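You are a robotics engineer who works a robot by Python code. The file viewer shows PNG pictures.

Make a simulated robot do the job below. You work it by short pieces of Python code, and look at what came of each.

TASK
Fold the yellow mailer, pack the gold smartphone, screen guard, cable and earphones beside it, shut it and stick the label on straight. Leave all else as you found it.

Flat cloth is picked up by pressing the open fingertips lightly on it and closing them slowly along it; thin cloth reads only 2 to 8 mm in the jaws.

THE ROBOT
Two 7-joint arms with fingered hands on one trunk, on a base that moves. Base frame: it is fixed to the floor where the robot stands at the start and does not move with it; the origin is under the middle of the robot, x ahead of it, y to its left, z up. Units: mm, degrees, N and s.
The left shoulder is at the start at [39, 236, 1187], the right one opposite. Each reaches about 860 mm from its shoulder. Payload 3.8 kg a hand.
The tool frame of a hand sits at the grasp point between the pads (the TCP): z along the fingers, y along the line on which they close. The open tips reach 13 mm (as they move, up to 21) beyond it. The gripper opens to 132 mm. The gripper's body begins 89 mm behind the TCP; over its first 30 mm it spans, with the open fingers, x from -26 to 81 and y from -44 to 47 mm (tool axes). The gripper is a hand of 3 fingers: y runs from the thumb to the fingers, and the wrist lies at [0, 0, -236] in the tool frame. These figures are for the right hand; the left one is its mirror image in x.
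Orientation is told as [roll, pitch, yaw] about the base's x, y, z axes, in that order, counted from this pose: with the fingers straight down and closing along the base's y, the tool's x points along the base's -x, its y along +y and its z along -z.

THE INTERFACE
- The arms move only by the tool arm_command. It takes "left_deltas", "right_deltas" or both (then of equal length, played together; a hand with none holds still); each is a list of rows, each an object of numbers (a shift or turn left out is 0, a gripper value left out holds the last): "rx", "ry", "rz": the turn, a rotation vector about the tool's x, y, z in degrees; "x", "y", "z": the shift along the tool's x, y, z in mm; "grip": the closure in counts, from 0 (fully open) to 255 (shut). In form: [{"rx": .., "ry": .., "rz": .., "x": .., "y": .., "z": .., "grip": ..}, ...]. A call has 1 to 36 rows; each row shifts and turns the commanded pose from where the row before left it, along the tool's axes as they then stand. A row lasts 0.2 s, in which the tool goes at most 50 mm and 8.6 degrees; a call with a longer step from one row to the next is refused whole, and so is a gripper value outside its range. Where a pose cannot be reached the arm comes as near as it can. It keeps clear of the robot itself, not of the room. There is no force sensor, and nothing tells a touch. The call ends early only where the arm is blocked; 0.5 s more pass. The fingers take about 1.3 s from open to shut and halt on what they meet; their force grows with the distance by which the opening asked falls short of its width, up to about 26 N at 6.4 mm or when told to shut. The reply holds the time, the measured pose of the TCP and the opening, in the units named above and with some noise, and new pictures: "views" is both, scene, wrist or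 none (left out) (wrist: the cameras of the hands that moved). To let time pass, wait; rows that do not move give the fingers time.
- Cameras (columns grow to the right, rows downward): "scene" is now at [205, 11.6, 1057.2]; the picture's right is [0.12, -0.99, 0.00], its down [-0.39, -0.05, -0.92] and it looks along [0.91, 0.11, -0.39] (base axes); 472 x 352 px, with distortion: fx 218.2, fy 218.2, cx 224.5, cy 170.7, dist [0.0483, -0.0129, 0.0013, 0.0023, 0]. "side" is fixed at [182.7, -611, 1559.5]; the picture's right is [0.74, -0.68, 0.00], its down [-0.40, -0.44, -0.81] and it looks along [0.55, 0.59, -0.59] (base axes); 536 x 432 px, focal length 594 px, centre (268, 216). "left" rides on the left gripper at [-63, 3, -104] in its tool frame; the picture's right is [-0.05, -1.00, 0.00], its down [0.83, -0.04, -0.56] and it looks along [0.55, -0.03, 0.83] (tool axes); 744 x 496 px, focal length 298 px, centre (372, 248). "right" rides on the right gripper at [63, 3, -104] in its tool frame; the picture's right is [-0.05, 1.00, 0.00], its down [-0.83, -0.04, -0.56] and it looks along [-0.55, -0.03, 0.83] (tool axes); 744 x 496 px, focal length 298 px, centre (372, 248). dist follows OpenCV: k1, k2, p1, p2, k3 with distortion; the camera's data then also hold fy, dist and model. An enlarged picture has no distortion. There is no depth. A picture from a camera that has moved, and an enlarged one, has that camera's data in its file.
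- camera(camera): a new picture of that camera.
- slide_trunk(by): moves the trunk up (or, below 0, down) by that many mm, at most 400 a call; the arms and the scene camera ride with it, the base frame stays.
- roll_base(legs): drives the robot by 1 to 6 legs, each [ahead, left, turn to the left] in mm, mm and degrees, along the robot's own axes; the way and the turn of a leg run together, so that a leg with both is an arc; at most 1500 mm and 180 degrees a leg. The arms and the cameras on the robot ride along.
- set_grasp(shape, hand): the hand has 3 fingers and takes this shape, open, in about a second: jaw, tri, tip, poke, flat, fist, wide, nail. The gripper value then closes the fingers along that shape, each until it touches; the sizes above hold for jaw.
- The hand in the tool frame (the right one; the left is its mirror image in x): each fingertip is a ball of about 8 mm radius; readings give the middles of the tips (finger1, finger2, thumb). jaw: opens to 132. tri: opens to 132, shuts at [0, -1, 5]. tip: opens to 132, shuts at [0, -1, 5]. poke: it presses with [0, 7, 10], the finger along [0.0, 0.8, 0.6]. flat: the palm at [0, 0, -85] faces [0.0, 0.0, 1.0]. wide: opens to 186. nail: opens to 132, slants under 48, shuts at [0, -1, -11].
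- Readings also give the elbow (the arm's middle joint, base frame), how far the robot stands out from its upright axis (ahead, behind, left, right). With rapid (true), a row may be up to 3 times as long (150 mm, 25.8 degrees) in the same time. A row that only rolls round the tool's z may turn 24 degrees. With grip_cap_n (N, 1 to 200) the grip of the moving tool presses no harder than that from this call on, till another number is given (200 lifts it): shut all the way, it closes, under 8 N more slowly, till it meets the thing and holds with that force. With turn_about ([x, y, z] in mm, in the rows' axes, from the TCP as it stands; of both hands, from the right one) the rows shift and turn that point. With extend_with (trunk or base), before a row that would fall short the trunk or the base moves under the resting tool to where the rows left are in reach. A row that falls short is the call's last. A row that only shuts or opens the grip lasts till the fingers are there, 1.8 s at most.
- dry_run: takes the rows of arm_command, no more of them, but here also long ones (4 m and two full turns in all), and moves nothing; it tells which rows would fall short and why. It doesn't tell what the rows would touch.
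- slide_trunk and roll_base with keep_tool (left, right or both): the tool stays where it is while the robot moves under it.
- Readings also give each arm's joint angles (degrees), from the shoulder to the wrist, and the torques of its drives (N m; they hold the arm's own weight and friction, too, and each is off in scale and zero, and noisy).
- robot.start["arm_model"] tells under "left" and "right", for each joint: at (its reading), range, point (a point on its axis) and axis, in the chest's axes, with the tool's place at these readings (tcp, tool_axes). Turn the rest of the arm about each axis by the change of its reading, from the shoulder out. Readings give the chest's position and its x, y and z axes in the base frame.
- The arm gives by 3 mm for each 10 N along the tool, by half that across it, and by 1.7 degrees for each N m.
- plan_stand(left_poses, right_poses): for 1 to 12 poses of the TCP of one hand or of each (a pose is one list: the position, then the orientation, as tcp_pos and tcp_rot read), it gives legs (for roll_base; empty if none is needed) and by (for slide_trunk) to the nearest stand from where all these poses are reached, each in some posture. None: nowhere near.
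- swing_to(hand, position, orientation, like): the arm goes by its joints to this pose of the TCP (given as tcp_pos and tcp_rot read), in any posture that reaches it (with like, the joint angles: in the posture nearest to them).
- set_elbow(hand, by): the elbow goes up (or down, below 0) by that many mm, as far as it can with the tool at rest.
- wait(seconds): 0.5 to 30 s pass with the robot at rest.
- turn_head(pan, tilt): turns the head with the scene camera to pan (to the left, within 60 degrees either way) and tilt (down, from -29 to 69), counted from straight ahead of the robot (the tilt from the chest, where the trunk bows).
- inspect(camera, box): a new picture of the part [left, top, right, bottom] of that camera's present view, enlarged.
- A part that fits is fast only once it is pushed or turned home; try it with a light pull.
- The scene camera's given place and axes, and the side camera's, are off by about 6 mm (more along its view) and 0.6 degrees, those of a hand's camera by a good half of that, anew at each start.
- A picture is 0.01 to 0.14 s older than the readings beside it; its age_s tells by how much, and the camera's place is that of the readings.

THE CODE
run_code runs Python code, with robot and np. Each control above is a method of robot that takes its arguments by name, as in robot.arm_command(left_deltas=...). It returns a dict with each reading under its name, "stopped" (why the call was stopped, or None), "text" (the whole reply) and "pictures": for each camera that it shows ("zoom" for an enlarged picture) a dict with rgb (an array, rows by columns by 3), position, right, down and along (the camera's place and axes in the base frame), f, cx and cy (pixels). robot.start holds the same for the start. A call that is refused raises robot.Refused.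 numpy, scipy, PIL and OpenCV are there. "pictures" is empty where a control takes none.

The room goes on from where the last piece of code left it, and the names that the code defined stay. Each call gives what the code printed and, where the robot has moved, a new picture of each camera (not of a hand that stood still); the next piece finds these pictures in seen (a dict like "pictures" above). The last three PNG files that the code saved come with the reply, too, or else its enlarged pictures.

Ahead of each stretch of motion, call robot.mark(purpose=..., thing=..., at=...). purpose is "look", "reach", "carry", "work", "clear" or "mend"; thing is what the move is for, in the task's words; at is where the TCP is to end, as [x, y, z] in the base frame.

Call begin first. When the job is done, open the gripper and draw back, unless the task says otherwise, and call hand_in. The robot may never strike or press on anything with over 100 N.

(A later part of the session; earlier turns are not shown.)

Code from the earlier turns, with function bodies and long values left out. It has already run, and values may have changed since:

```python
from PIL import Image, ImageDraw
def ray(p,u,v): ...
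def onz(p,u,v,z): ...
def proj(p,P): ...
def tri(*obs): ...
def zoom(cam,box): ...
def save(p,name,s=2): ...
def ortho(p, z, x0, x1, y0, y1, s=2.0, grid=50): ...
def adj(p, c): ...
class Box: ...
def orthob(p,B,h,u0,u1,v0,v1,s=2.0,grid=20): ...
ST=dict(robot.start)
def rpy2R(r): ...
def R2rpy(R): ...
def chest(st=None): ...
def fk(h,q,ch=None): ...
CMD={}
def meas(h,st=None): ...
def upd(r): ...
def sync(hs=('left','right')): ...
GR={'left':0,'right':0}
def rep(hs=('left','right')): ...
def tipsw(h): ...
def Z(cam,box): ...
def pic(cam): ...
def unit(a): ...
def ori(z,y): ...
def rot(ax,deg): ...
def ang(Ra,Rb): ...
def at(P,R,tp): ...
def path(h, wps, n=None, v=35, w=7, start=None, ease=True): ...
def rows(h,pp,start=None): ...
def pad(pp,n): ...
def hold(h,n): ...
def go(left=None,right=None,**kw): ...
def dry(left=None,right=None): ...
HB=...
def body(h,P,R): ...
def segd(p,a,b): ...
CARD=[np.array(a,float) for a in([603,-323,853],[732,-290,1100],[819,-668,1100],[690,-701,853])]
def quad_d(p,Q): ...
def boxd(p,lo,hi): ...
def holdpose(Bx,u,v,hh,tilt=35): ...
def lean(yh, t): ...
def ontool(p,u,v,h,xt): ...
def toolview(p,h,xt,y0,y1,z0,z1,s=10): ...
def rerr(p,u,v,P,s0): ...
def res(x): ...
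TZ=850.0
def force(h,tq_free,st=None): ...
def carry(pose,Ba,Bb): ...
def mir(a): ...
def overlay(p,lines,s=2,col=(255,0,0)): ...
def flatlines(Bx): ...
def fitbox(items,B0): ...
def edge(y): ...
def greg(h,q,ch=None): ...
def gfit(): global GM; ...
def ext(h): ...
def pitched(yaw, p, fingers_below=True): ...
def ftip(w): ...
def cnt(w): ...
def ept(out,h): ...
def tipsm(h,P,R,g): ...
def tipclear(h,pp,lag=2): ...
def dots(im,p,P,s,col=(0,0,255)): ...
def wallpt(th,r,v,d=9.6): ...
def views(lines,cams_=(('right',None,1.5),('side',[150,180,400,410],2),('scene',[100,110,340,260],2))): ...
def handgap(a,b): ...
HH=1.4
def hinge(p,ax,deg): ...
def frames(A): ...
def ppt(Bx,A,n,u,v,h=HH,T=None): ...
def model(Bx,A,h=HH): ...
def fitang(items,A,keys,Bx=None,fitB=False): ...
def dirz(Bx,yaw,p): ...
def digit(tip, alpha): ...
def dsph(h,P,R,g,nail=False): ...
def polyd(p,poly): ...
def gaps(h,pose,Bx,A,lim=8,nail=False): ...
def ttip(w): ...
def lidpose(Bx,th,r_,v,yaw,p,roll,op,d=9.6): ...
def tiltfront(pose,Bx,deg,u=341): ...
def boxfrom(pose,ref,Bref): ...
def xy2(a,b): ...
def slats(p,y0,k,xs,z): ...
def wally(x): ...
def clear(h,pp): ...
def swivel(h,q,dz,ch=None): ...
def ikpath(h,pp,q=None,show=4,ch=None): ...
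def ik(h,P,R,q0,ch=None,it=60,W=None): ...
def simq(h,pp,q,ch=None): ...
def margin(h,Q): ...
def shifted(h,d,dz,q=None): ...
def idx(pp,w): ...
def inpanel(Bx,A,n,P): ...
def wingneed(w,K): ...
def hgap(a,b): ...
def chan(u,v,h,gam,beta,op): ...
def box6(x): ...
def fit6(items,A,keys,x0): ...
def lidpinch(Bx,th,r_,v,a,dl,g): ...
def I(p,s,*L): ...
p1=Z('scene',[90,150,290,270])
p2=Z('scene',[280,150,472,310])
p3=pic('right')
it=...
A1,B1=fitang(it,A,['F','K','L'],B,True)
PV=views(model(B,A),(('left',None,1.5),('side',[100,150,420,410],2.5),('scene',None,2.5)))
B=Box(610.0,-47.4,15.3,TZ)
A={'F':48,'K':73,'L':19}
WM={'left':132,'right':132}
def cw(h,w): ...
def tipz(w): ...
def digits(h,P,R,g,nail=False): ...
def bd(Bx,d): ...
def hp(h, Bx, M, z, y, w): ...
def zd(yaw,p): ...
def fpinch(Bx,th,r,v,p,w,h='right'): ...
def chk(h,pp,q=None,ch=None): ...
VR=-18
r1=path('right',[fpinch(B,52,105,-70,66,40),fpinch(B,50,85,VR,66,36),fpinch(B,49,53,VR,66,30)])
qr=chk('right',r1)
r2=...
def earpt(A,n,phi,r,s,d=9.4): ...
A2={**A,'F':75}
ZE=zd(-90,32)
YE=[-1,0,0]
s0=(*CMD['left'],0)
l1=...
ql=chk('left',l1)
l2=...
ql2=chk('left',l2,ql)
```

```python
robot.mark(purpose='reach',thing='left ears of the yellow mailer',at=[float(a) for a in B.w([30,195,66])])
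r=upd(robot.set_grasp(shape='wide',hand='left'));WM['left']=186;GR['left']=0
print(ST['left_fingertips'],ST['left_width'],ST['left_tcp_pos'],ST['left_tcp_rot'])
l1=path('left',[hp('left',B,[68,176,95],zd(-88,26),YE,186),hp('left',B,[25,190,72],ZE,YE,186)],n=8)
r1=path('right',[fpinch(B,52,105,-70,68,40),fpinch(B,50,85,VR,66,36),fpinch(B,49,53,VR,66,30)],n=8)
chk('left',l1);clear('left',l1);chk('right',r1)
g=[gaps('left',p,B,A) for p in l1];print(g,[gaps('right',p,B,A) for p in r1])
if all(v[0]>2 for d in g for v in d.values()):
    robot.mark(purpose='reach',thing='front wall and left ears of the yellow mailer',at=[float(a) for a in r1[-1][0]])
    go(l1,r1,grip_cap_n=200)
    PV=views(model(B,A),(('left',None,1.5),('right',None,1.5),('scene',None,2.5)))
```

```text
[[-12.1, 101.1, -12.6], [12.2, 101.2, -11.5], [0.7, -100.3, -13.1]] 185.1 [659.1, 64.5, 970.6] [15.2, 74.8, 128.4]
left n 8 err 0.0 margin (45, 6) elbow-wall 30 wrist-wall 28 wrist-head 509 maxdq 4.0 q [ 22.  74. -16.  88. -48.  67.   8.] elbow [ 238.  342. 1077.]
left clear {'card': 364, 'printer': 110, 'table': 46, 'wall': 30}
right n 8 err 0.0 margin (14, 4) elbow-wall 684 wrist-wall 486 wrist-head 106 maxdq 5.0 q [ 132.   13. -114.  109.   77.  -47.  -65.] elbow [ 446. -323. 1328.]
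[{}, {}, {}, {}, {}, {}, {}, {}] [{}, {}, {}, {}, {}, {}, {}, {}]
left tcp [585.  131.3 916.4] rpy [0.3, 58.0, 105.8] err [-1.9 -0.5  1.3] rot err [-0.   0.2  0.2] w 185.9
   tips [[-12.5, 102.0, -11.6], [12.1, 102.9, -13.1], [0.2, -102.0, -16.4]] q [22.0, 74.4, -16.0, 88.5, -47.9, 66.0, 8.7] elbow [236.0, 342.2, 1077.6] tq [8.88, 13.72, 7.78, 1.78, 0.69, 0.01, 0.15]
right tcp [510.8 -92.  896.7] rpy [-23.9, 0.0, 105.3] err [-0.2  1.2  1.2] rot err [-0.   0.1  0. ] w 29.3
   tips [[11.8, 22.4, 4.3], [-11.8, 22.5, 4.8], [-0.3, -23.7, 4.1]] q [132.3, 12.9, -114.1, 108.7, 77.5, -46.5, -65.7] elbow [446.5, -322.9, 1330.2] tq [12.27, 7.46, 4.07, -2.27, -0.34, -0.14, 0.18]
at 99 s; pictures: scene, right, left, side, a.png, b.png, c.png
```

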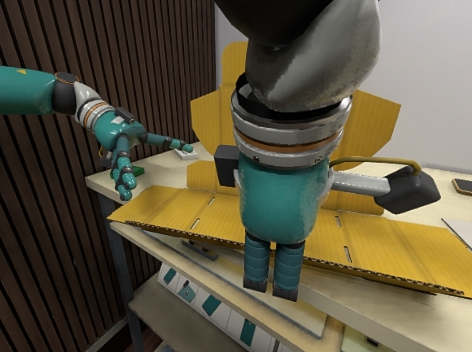

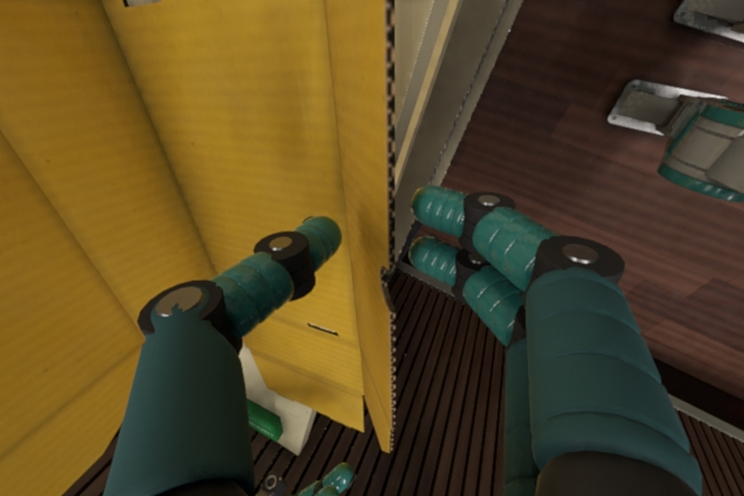

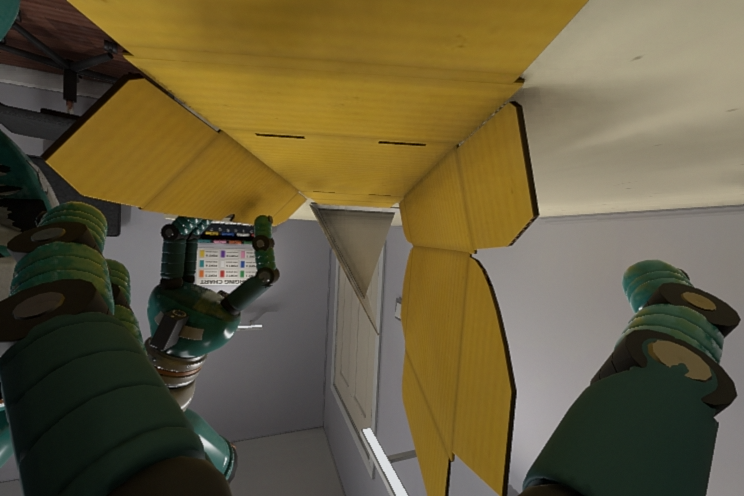

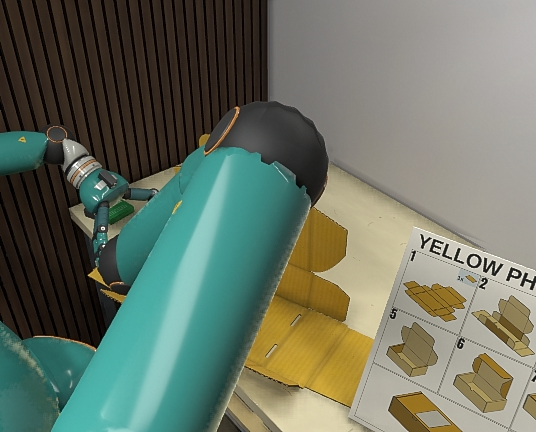

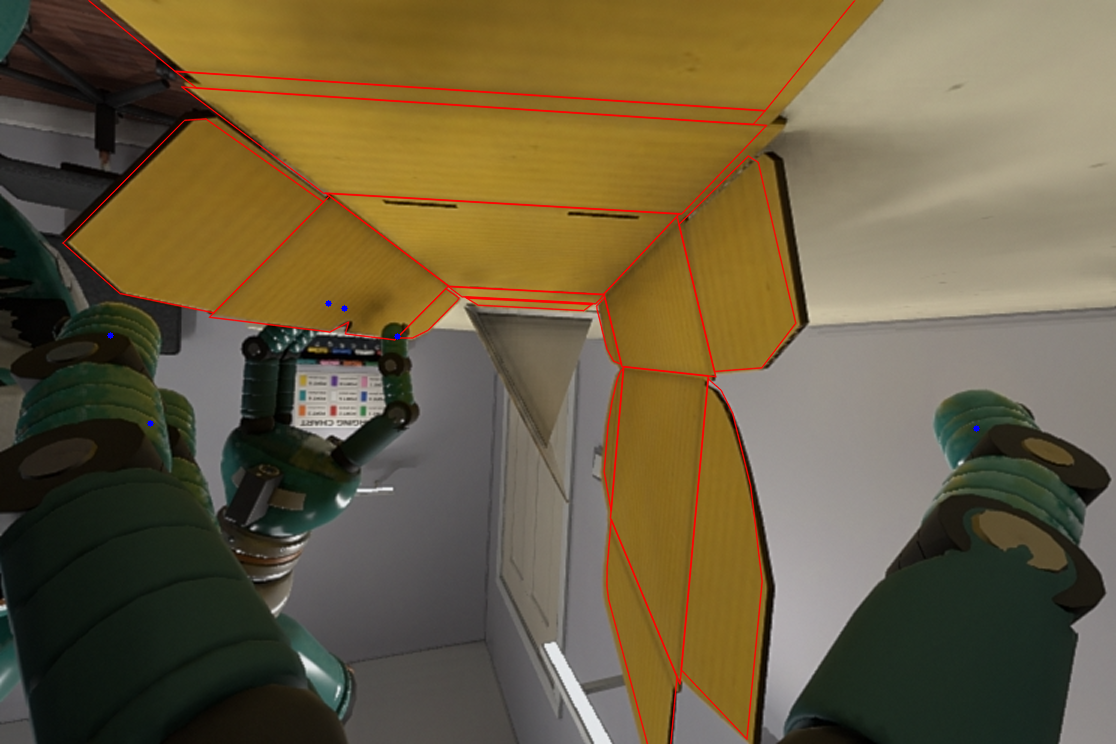

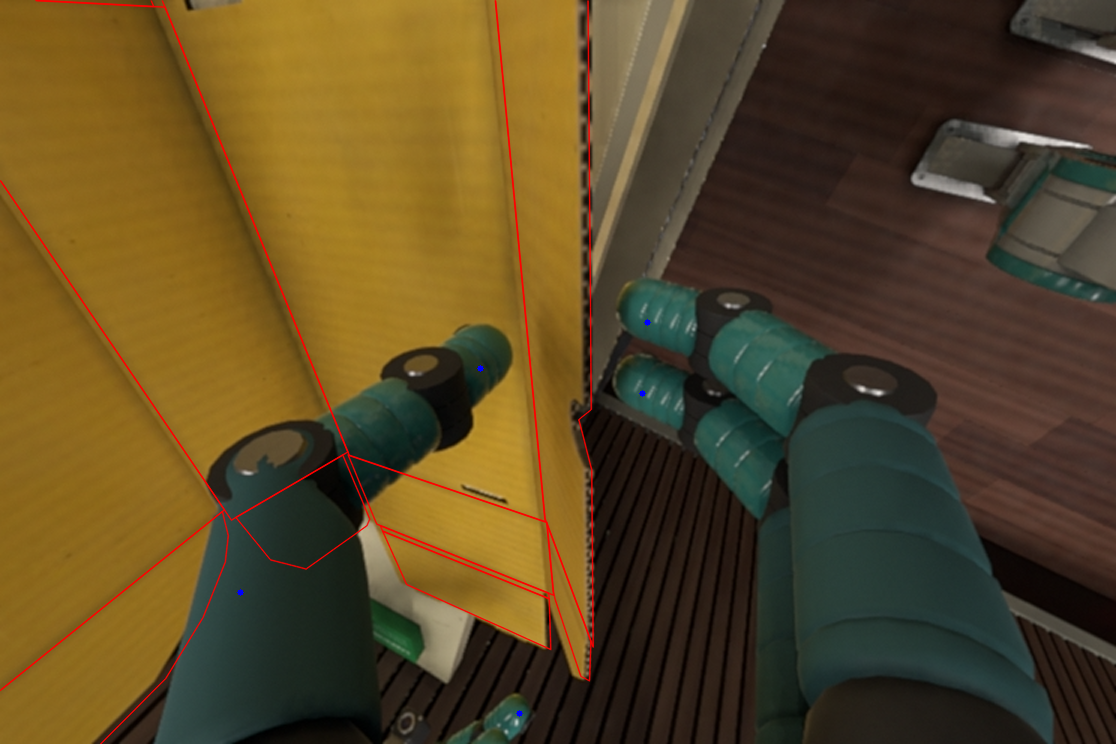

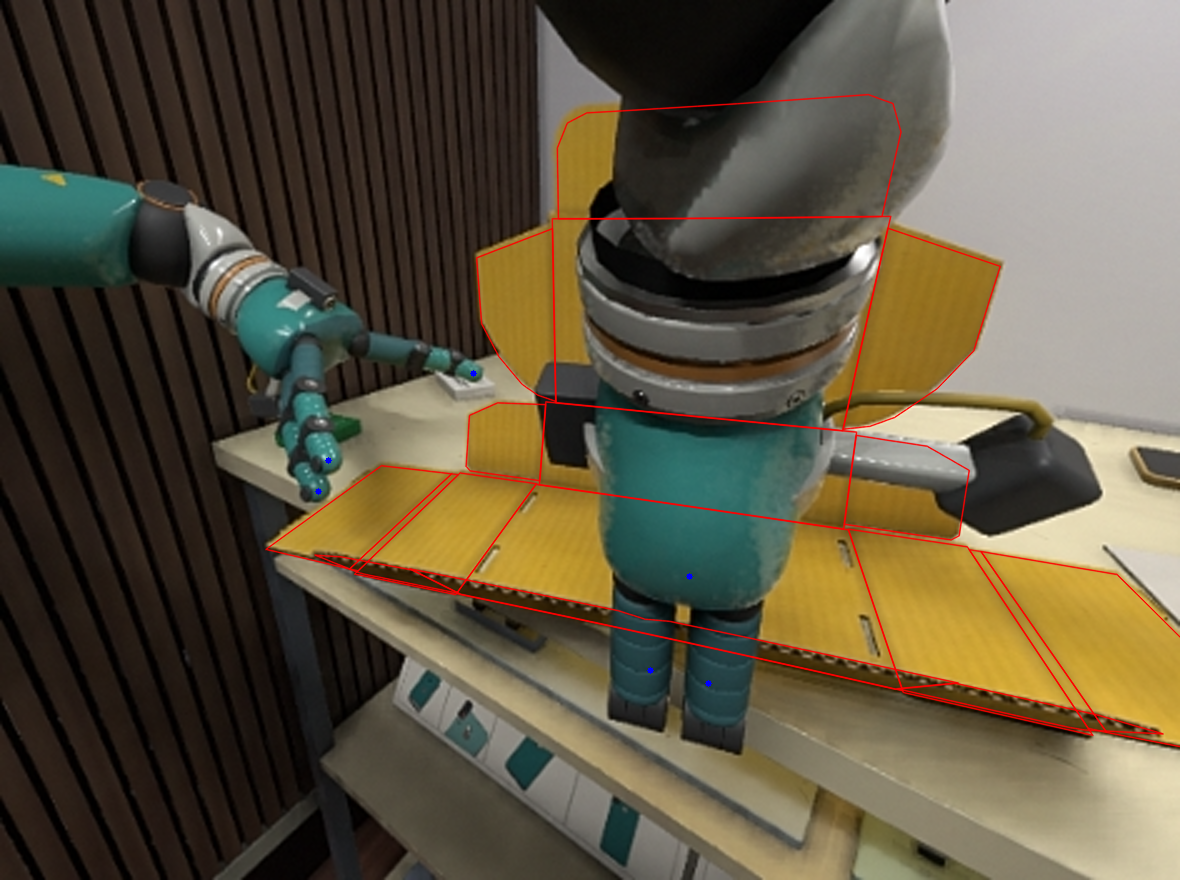

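```python
robot.mark(purpose='work',thing='front wall of the yellow mailer',at=[float(a) for a in fpinch(B,76,50,VR,88,0)[0]])
g0=fpinch(B,49,53,VR,66,0)
r2=[g0]+path('right',[fpinch(B,62,52.5,VR,78,0),fpinch(B,76,50,VR,88,0)],start=g0,n=6)
f0=ext('right')
go(right=r2)
print(f0,ext('right'),B.b(tipsw('right')))
A['F']=76
PV=views(model(B,A),(('left',None,1.5),('right',None,1.5),('scene',None,2.5)))
```

```text
right tcp [535.3 -86.5 907. ] rpy [-2.0, 0.0, 105.3] err [0.9 0.2 2.6] rot err [-0.  0. -0.] w 0.0
   tips [[12.6, 5.9, 5.1], [-12.7, 5.6, 5.0], [-0.2, -8.4, 2.6]] q [120.2, 15.1, -104.8, 84.4, 111.9, -59.9, -110.5] elbow [473.9, -350.6, 1278.5] tq [13.4, 5.36, 5.3, -2.75, -0.07, 0.09, 0.13]
[-0.6  0.   0.4] [-0.5 -0.9  2.7] [[-88.08829386 -30.60287823  51.69719975]
 [-87.79196656  -5.30287823  51.80760868]
 [-73.88425377 -17.80287823  54.69473962]]
at 101 s; pictures: scene, right, side, a.png, b.png, c.png
```

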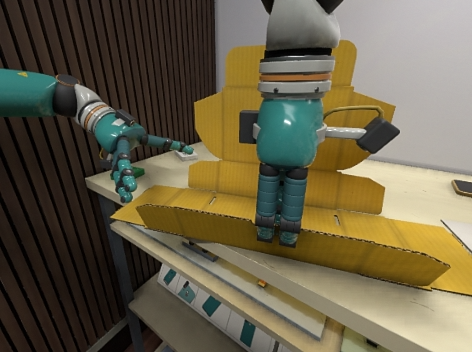

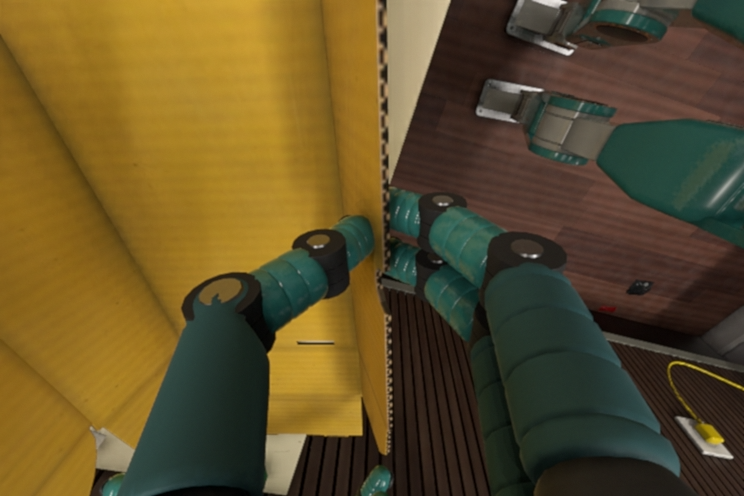

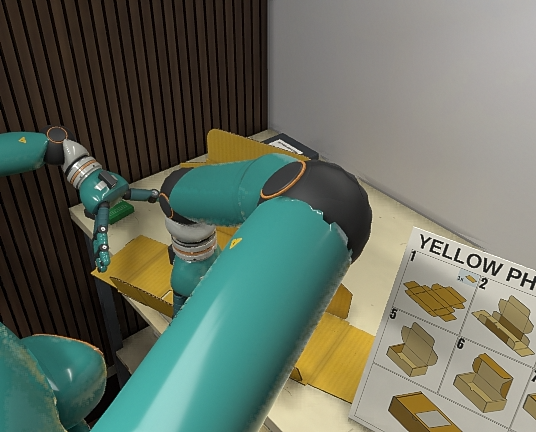

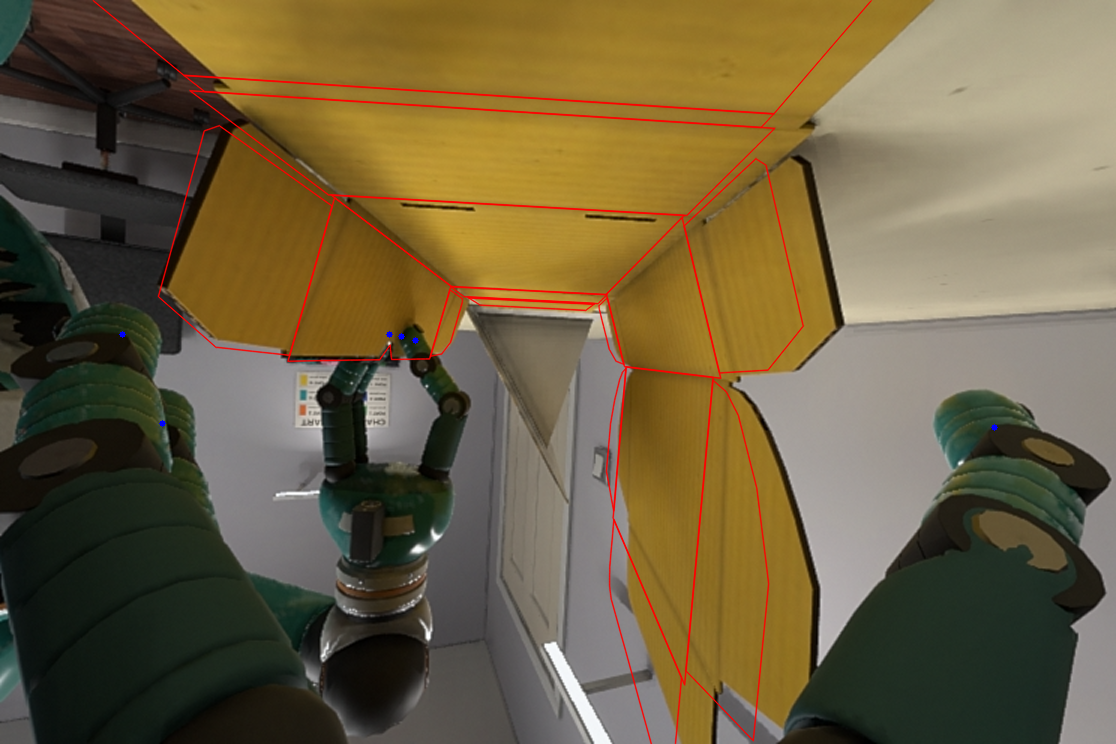

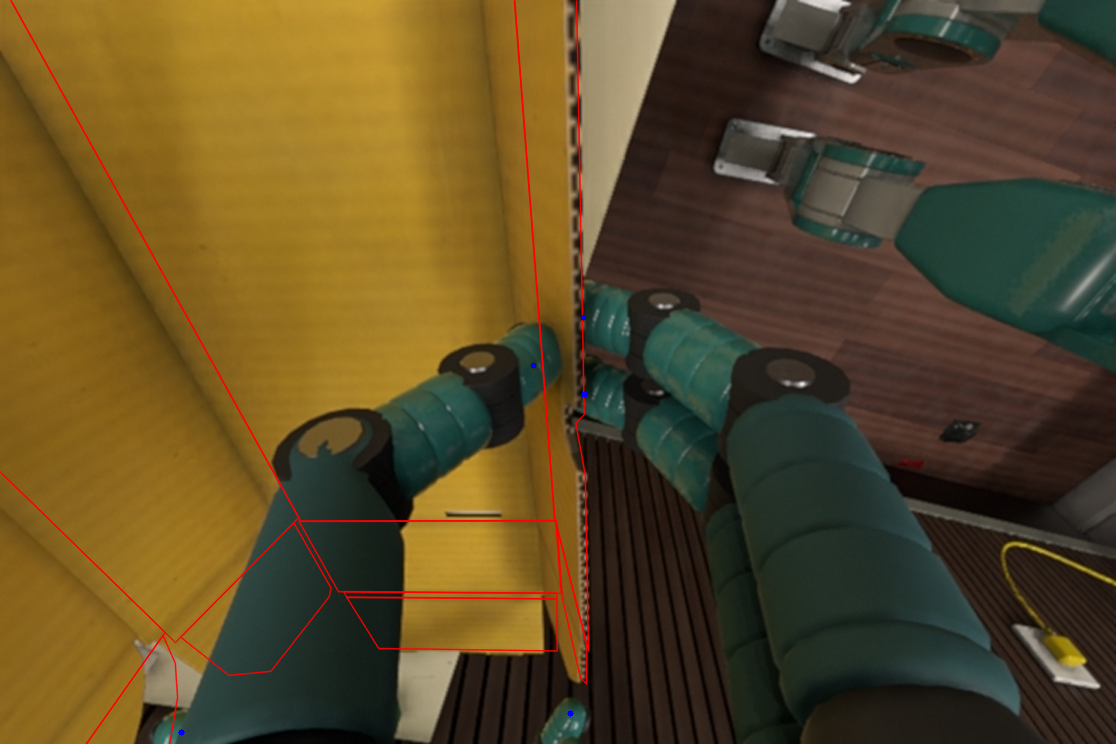

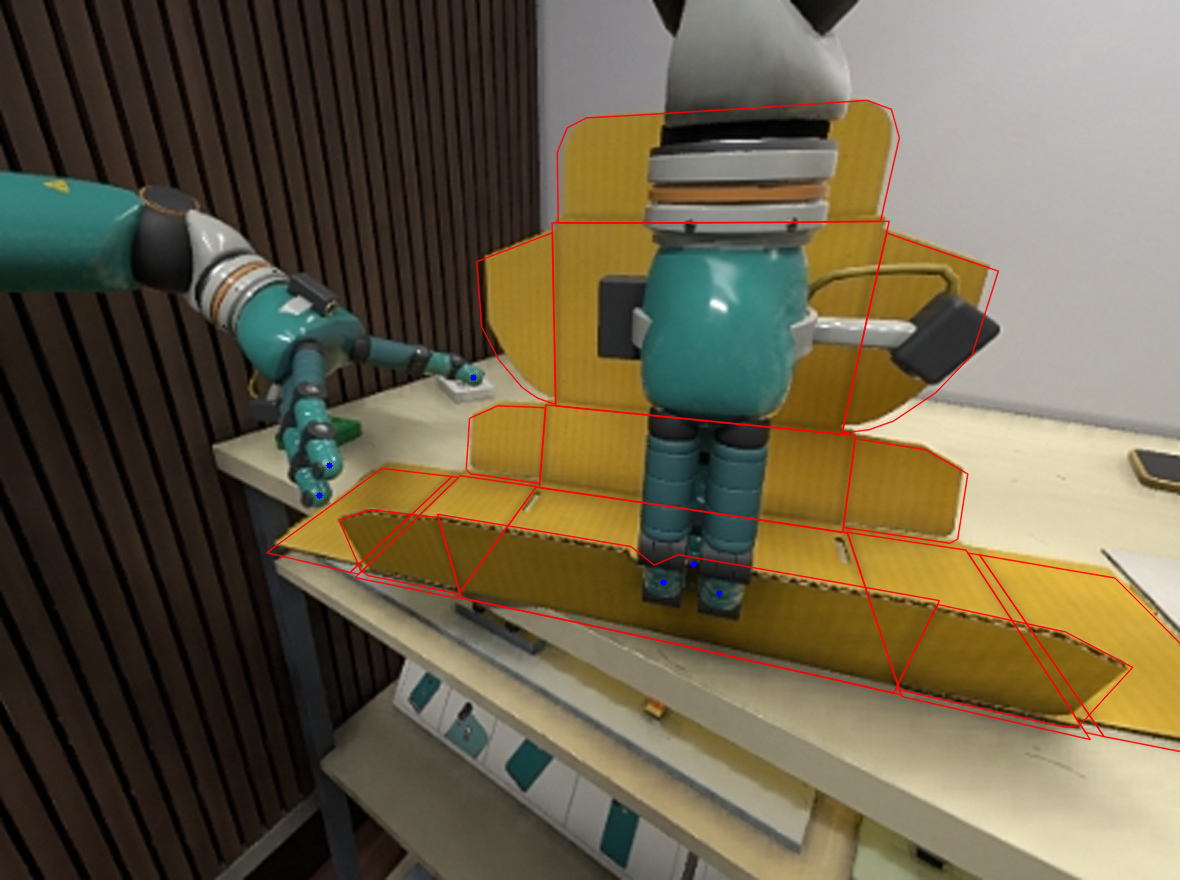

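```python
pl=PV['left'];ps=PV['scene'];pr=PV['right']
it=I(pl,1.5,(402,205,('base',-52,109.6,2.8)),(475,209,('base',-23,109.6,2.8)),(585,216,('base',23,109.6,2.8)),(656,219,('base',52,109.6,2.8)),(841,323,('EKL',122,180,1.4)),(164,287,('EFL',-122,180,1.4)),(285,357,('F',-140,113,1.4)),(736,381,('K',139.8,113,1.4)),(811,124,('SL',72,185.7,1.4)),(815,587,('WL',201,165,1.4)))
it+=I(ps,2.5,(340,519,('EFL',-122,180)),(1131,668,('EFR',-122,-180)),(964,473,('EKR',122,-180)),(995,270,('WR',251,-165)),(274,546,('S2L',-65.5,259.3)))
it+=I(pr,1.5,(446,514,('base',-23,109.6,2.8)),(501,514,('base',-52,109.6,2.8)),(543,654,('S2L',-65.5,259.3,2.8)))
A1,B1=fitang(it,A,['F','K','L'],B,True)
A2,B2=fit6(it,A,['F','K','L'],[B1.o[0],B1.o[1],B1.yaw,0,0,0])
print(B1.b(tipsw('right')),B1.b(CMD['right'][0]))
```

```text
{'F': np.float64(68.9), 'K': np.float64(73.2), 'L': np.float64(14.1), 'x': np.float64(616.6), 'y': np.float64(-44.6), 'yaw': np.float64(14.6)} [ 1.   0.7  0.2  0.8  0.5  0.7 -0.5  1.2 -1.5  1.5  0.2  0.5  0.4 -0.8
  1.6 -0.7  0.1  1.8 -0.9 -0.7  0.1  0.2 -1.7  1.3  0.5 -0.8 -2.1 -0.5
  0.9 -0.8  1.8  1.4  1.   1.5  0.1  0.1]
{'x': 616.4, 'y': -44.4, 'yaw': 14.6, 'dz': -0.2, 'roll': -0.2, 'pitch': 0.4, 'F': 68.7, 'K': 74.4, 'L': 12.5} [ 0.8  0.4  0.1  0.4  0.5 -0.  -0.4  0.3 -1.9  0.3  0.   0.2  0.3 -0.8
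  0.9 -1.5  0.2  0.3 -0.5 -1.5 -0.   0.2 -1.7  0.6  0.5 -0.7 -2.6 -0.6
  0.9 -0.6  1.9  1.2  1.1  1.5  0.  -0.3]
[[-94.79646288 -32.74224642  51.69719975]
 [-94.80267012  -7.44051186  51.80760868]
 [-80.74648845 -19.77332305  54.69473962]] [-90.11235043 -20.082455    54.41204504]
at 101 s; pictures: none, as the robot has not moved
```

```python
B=Box(616.5,-44.5,14.6,TZ);A={'F':69,'K':74,'L':13}
ZE=zd(-90,37)
def pnormal(A,n): return -frames(A)[n][:3,2]   # outward normal (box axes)
def earpose(h,Bx,A,phi,hh,s,z,side='L',fingers_front=True):
    P=[]
    R=ori(z,[-1,0,0])
    for n in ('EF'+side,'EK'+side):
        d=9.4+(12*abs(pnormal({**A,n:phi},n)@R[:,0]) if (n[1]=='F')==fingers_front else 0)
        a=earpt(A,n,phi,0,s,d);b=earpt(A,n,phi,50,s,d);P.append(a+(b-a)*(hh-a[2])/(b[2]-a[2]))
    y=(P[0]-P[1])*(1 if fingers_front else -1)
    return hp(h,Bx,(P[0]+P[1])/2,z,[-1,0,0] if fingers_front else [1,0,0],np.linalg.norm(y)-17)
W=[hp('left',B,[0,196,50],zd(-90,40),YE,186),hp('left',B,[-4,186,37],zd(-90,40),YE,186),hp('left',B,[-4,166,36],ZE,YE,182)]
PH=(35,60,90,112,133)
W+=[earpose('left',B,A,phi,37,47,ZE) for phi in PH]
for p,phi in zip(W,(0,0,0)+PH): print(phi,np.round(B.b(p[0])),round(186*(1-p[2]/255)),gaps('left',p,B,{**A,'EFL':phi,'EKL':phi},9))
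la=path('left',W[:3],v=25);lb=path('left',W[3:],start=la[-1],v=13,n=11)
chk('left',la+lb);clear('left',la+lb)
for p in la: print(gaps('left',p,B,A,5))
print([round(p[2]) for p in lb],hgap(lb[-1],(*CMD['right'],255)))
```

```text
0 [  0. 186.  42.] 186 {}
0 [ -4. 176.  29.] 186 {'EKL': (6, 'th dist'), 'EFL': (3, 'f2 dist')}
0 [ -4. 157.  29.] 182 {'EKL': (-7, 'th dist'), 'EFL': (-6, 'f2 dist')}
35 [ -4. 162.  40.] 114 {'EKL': (1, 'th tip'), 'EFL': (-1, 'f2 tip')}
60 [ -3. 152.  40.] 77 {'EKL': (3, 'th tip'), 'EFL': (-3, 'f2 tip')}
90 [ -1. 130.  40.] 50 {'EKL': (4, 'th tip'), 'EFL': (-4, 'f2 tip')}
112 [  0. 110.  40.] 47 {'EKL': (2, 'th tip'), 'EFL': (-2, 'f2 tip')}
133 [-0. 92. 40.] 61 {'EKL': (1, 'th tip'), 'EFL': (-1, 'f2 tip')}
left n 15 err 0.0 margin (45, 4) elbow-wall 24 wrist-wall 42 wrist-head 440 maxdq 3.0 q [ 30.  70. -27.  98. -61.  56.  23.] elbow [ 267.  329. 1066.]
left clear {'card': 340, 'printer': 181, 'table': 19, 'wall': 44}
{}
{}
{'EKL': (2, 'th dist'), 'EFL': (1, 'f2 dist')}
{'EKL': (-7, 'th dist'), 'EFL': (-6, 'f2 dist')}
[34, 68, 106, 148, 165, 181, 188, 189, 186, 178, 172] 92
at 101 s; pictures: none, as the robot has not moved
```

```python
robot.mark(purpose='work',thing='left ears of the yellow mailer',at=[float(a) for a in lb[-1][0]])
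Pr,Rr=CMD['right']
rr=path('right',[(Pr+bd(B,[0.5,0,-3]),Rr,255)],n=3)
go(la+lb,rr)
print(ext('right'),ext('left'),B.b(tipsw('left')))
A.update(EFL=133,EKL=133)
PV=views(model(B,A),(('left',None,1.5),('right',None,1.5),('scene',[100,120,300,270],2)))
```

```text
left tcp [591.5  48.8 889.9] rpy [-0.1, 52.9, 102.8] err [-1.7  3.8  0.2] rot err [ 0.1 -0.  -1.7] w 44.8
   tips [[-12.9, 22.2, 1.5], [11.9, 35.3, 4.0], [-0.5, -27.2, 1.7]] q [30.3, 70.2, -26.8, 97.0, -60.4, 57.9, 20.5] elbow [269.4, 328.4, 1069.4] tq [13.0, 7.97, 9.22, 5.67, 2.25, -1.47, 0.56]
right tcp [540.8 -93.3 903.5] rpy [-2.1, 0.8, 104.3] err [ 5.9 -6.7  2.1] rot err [-0.7 -0.3 -1. ] w 0.0
   tips [[11.7, 13.8, 7.7], [-11.6, 5.7, 4.7], [-0.4, -4.7, 1.6]] q [120.1, 15.4, -105.4, 84.4, 111.5, -60.2, -109.7] elbow [473.4, -350.1, 1277.8] tq [13.99, -0.87, 10.05, -0.46, 1.3, 2.53, -0.36]
[  6.2 -12.    4.2] [-3.6  9.7 -2.7] [[-22.65518385 103.83710662  28.68298464]
 [-36.27743425  87.28507373  46.94125678]
 [ 26.48291787  94.71861359  38.50439207]]
at 105 s; pictures: scene, left, side, a.png, b.png, c.png
```

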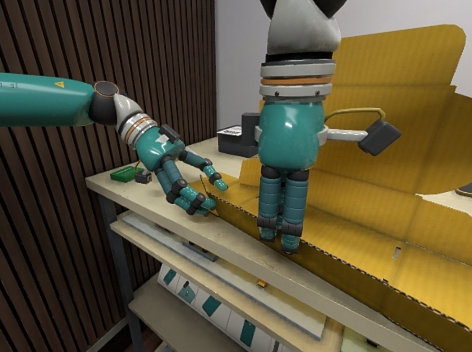

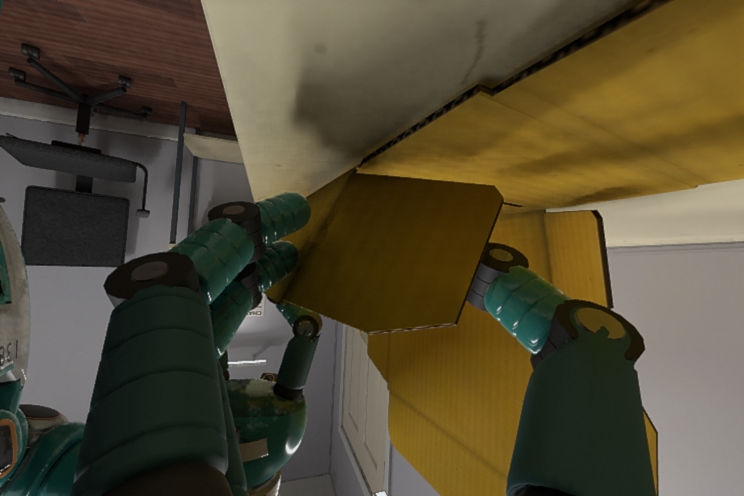

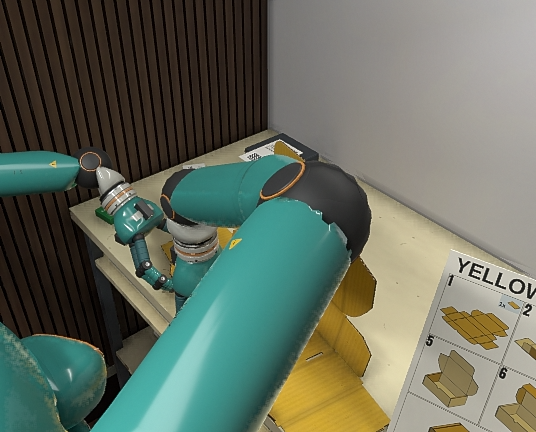

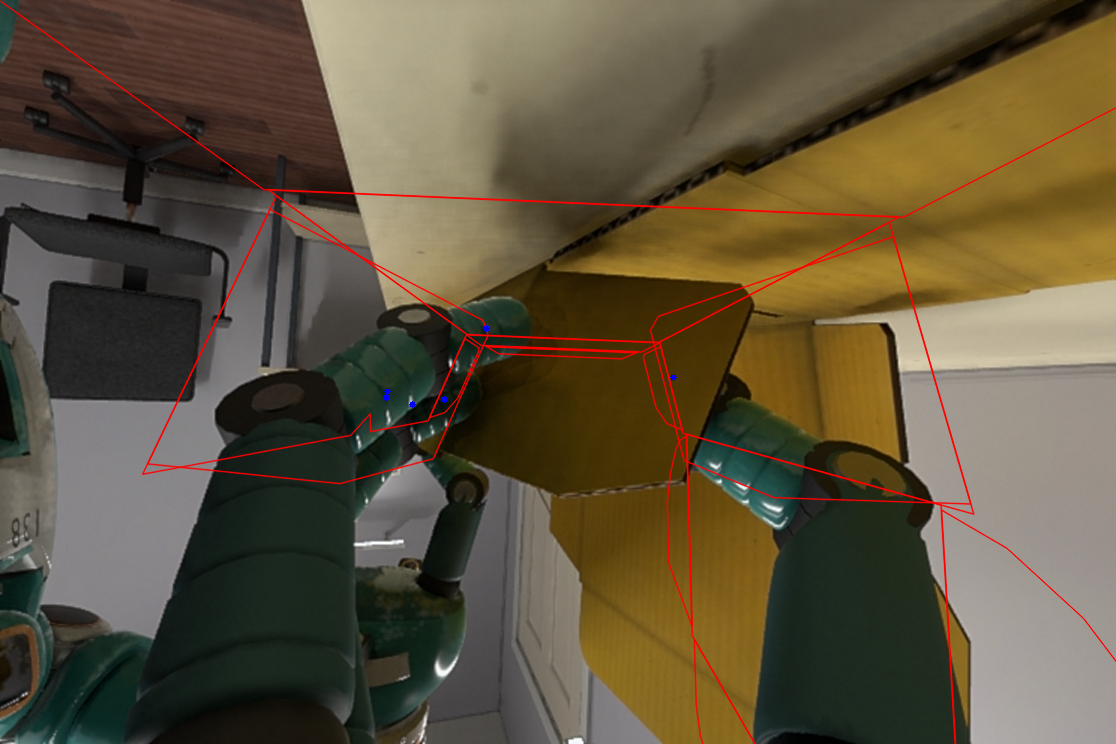

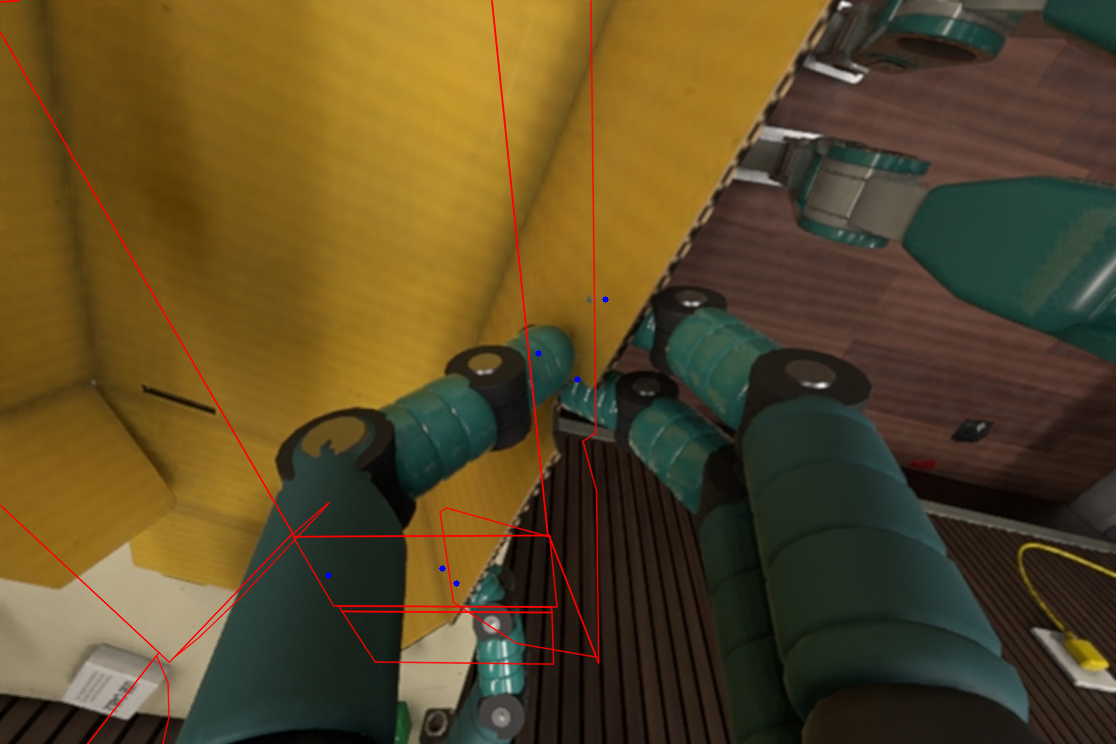

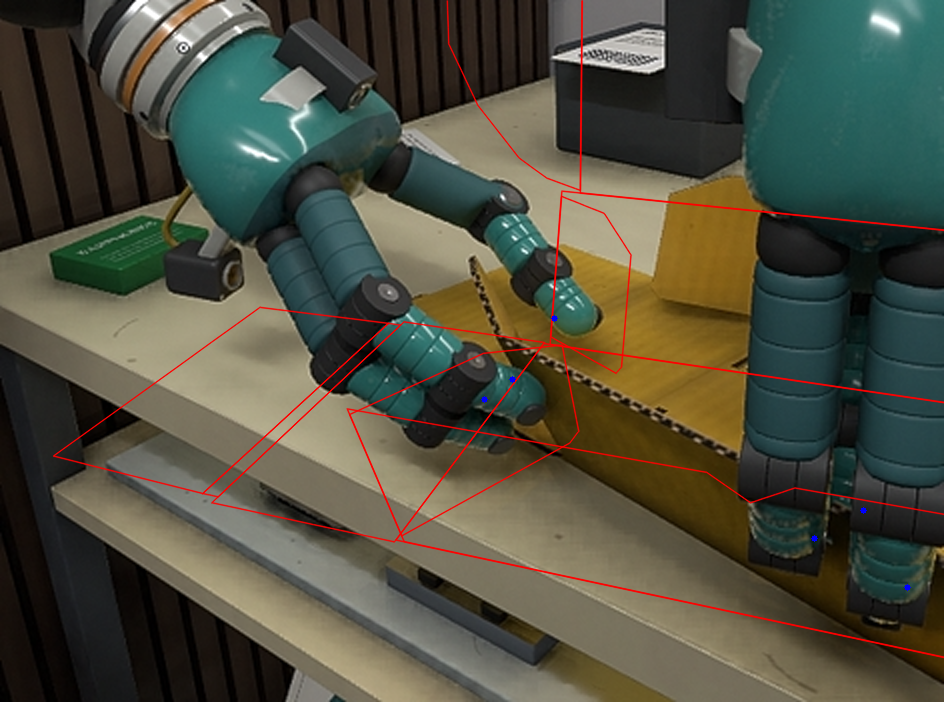

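```python
ps=pic('side');pc=pic('scene');pl=pic('left');pr=pic('right')
Image.fromarray(overlay(ps,[list(CARD)+[CARD[0]],[(602,-324,851),(776,-283,851)]],2.5)).save('a.png')
save(pc,'b.png',3);save(pr,'c.png',2)
```

```text
at 105 s; pictures: a.png, b.png, c.png
```

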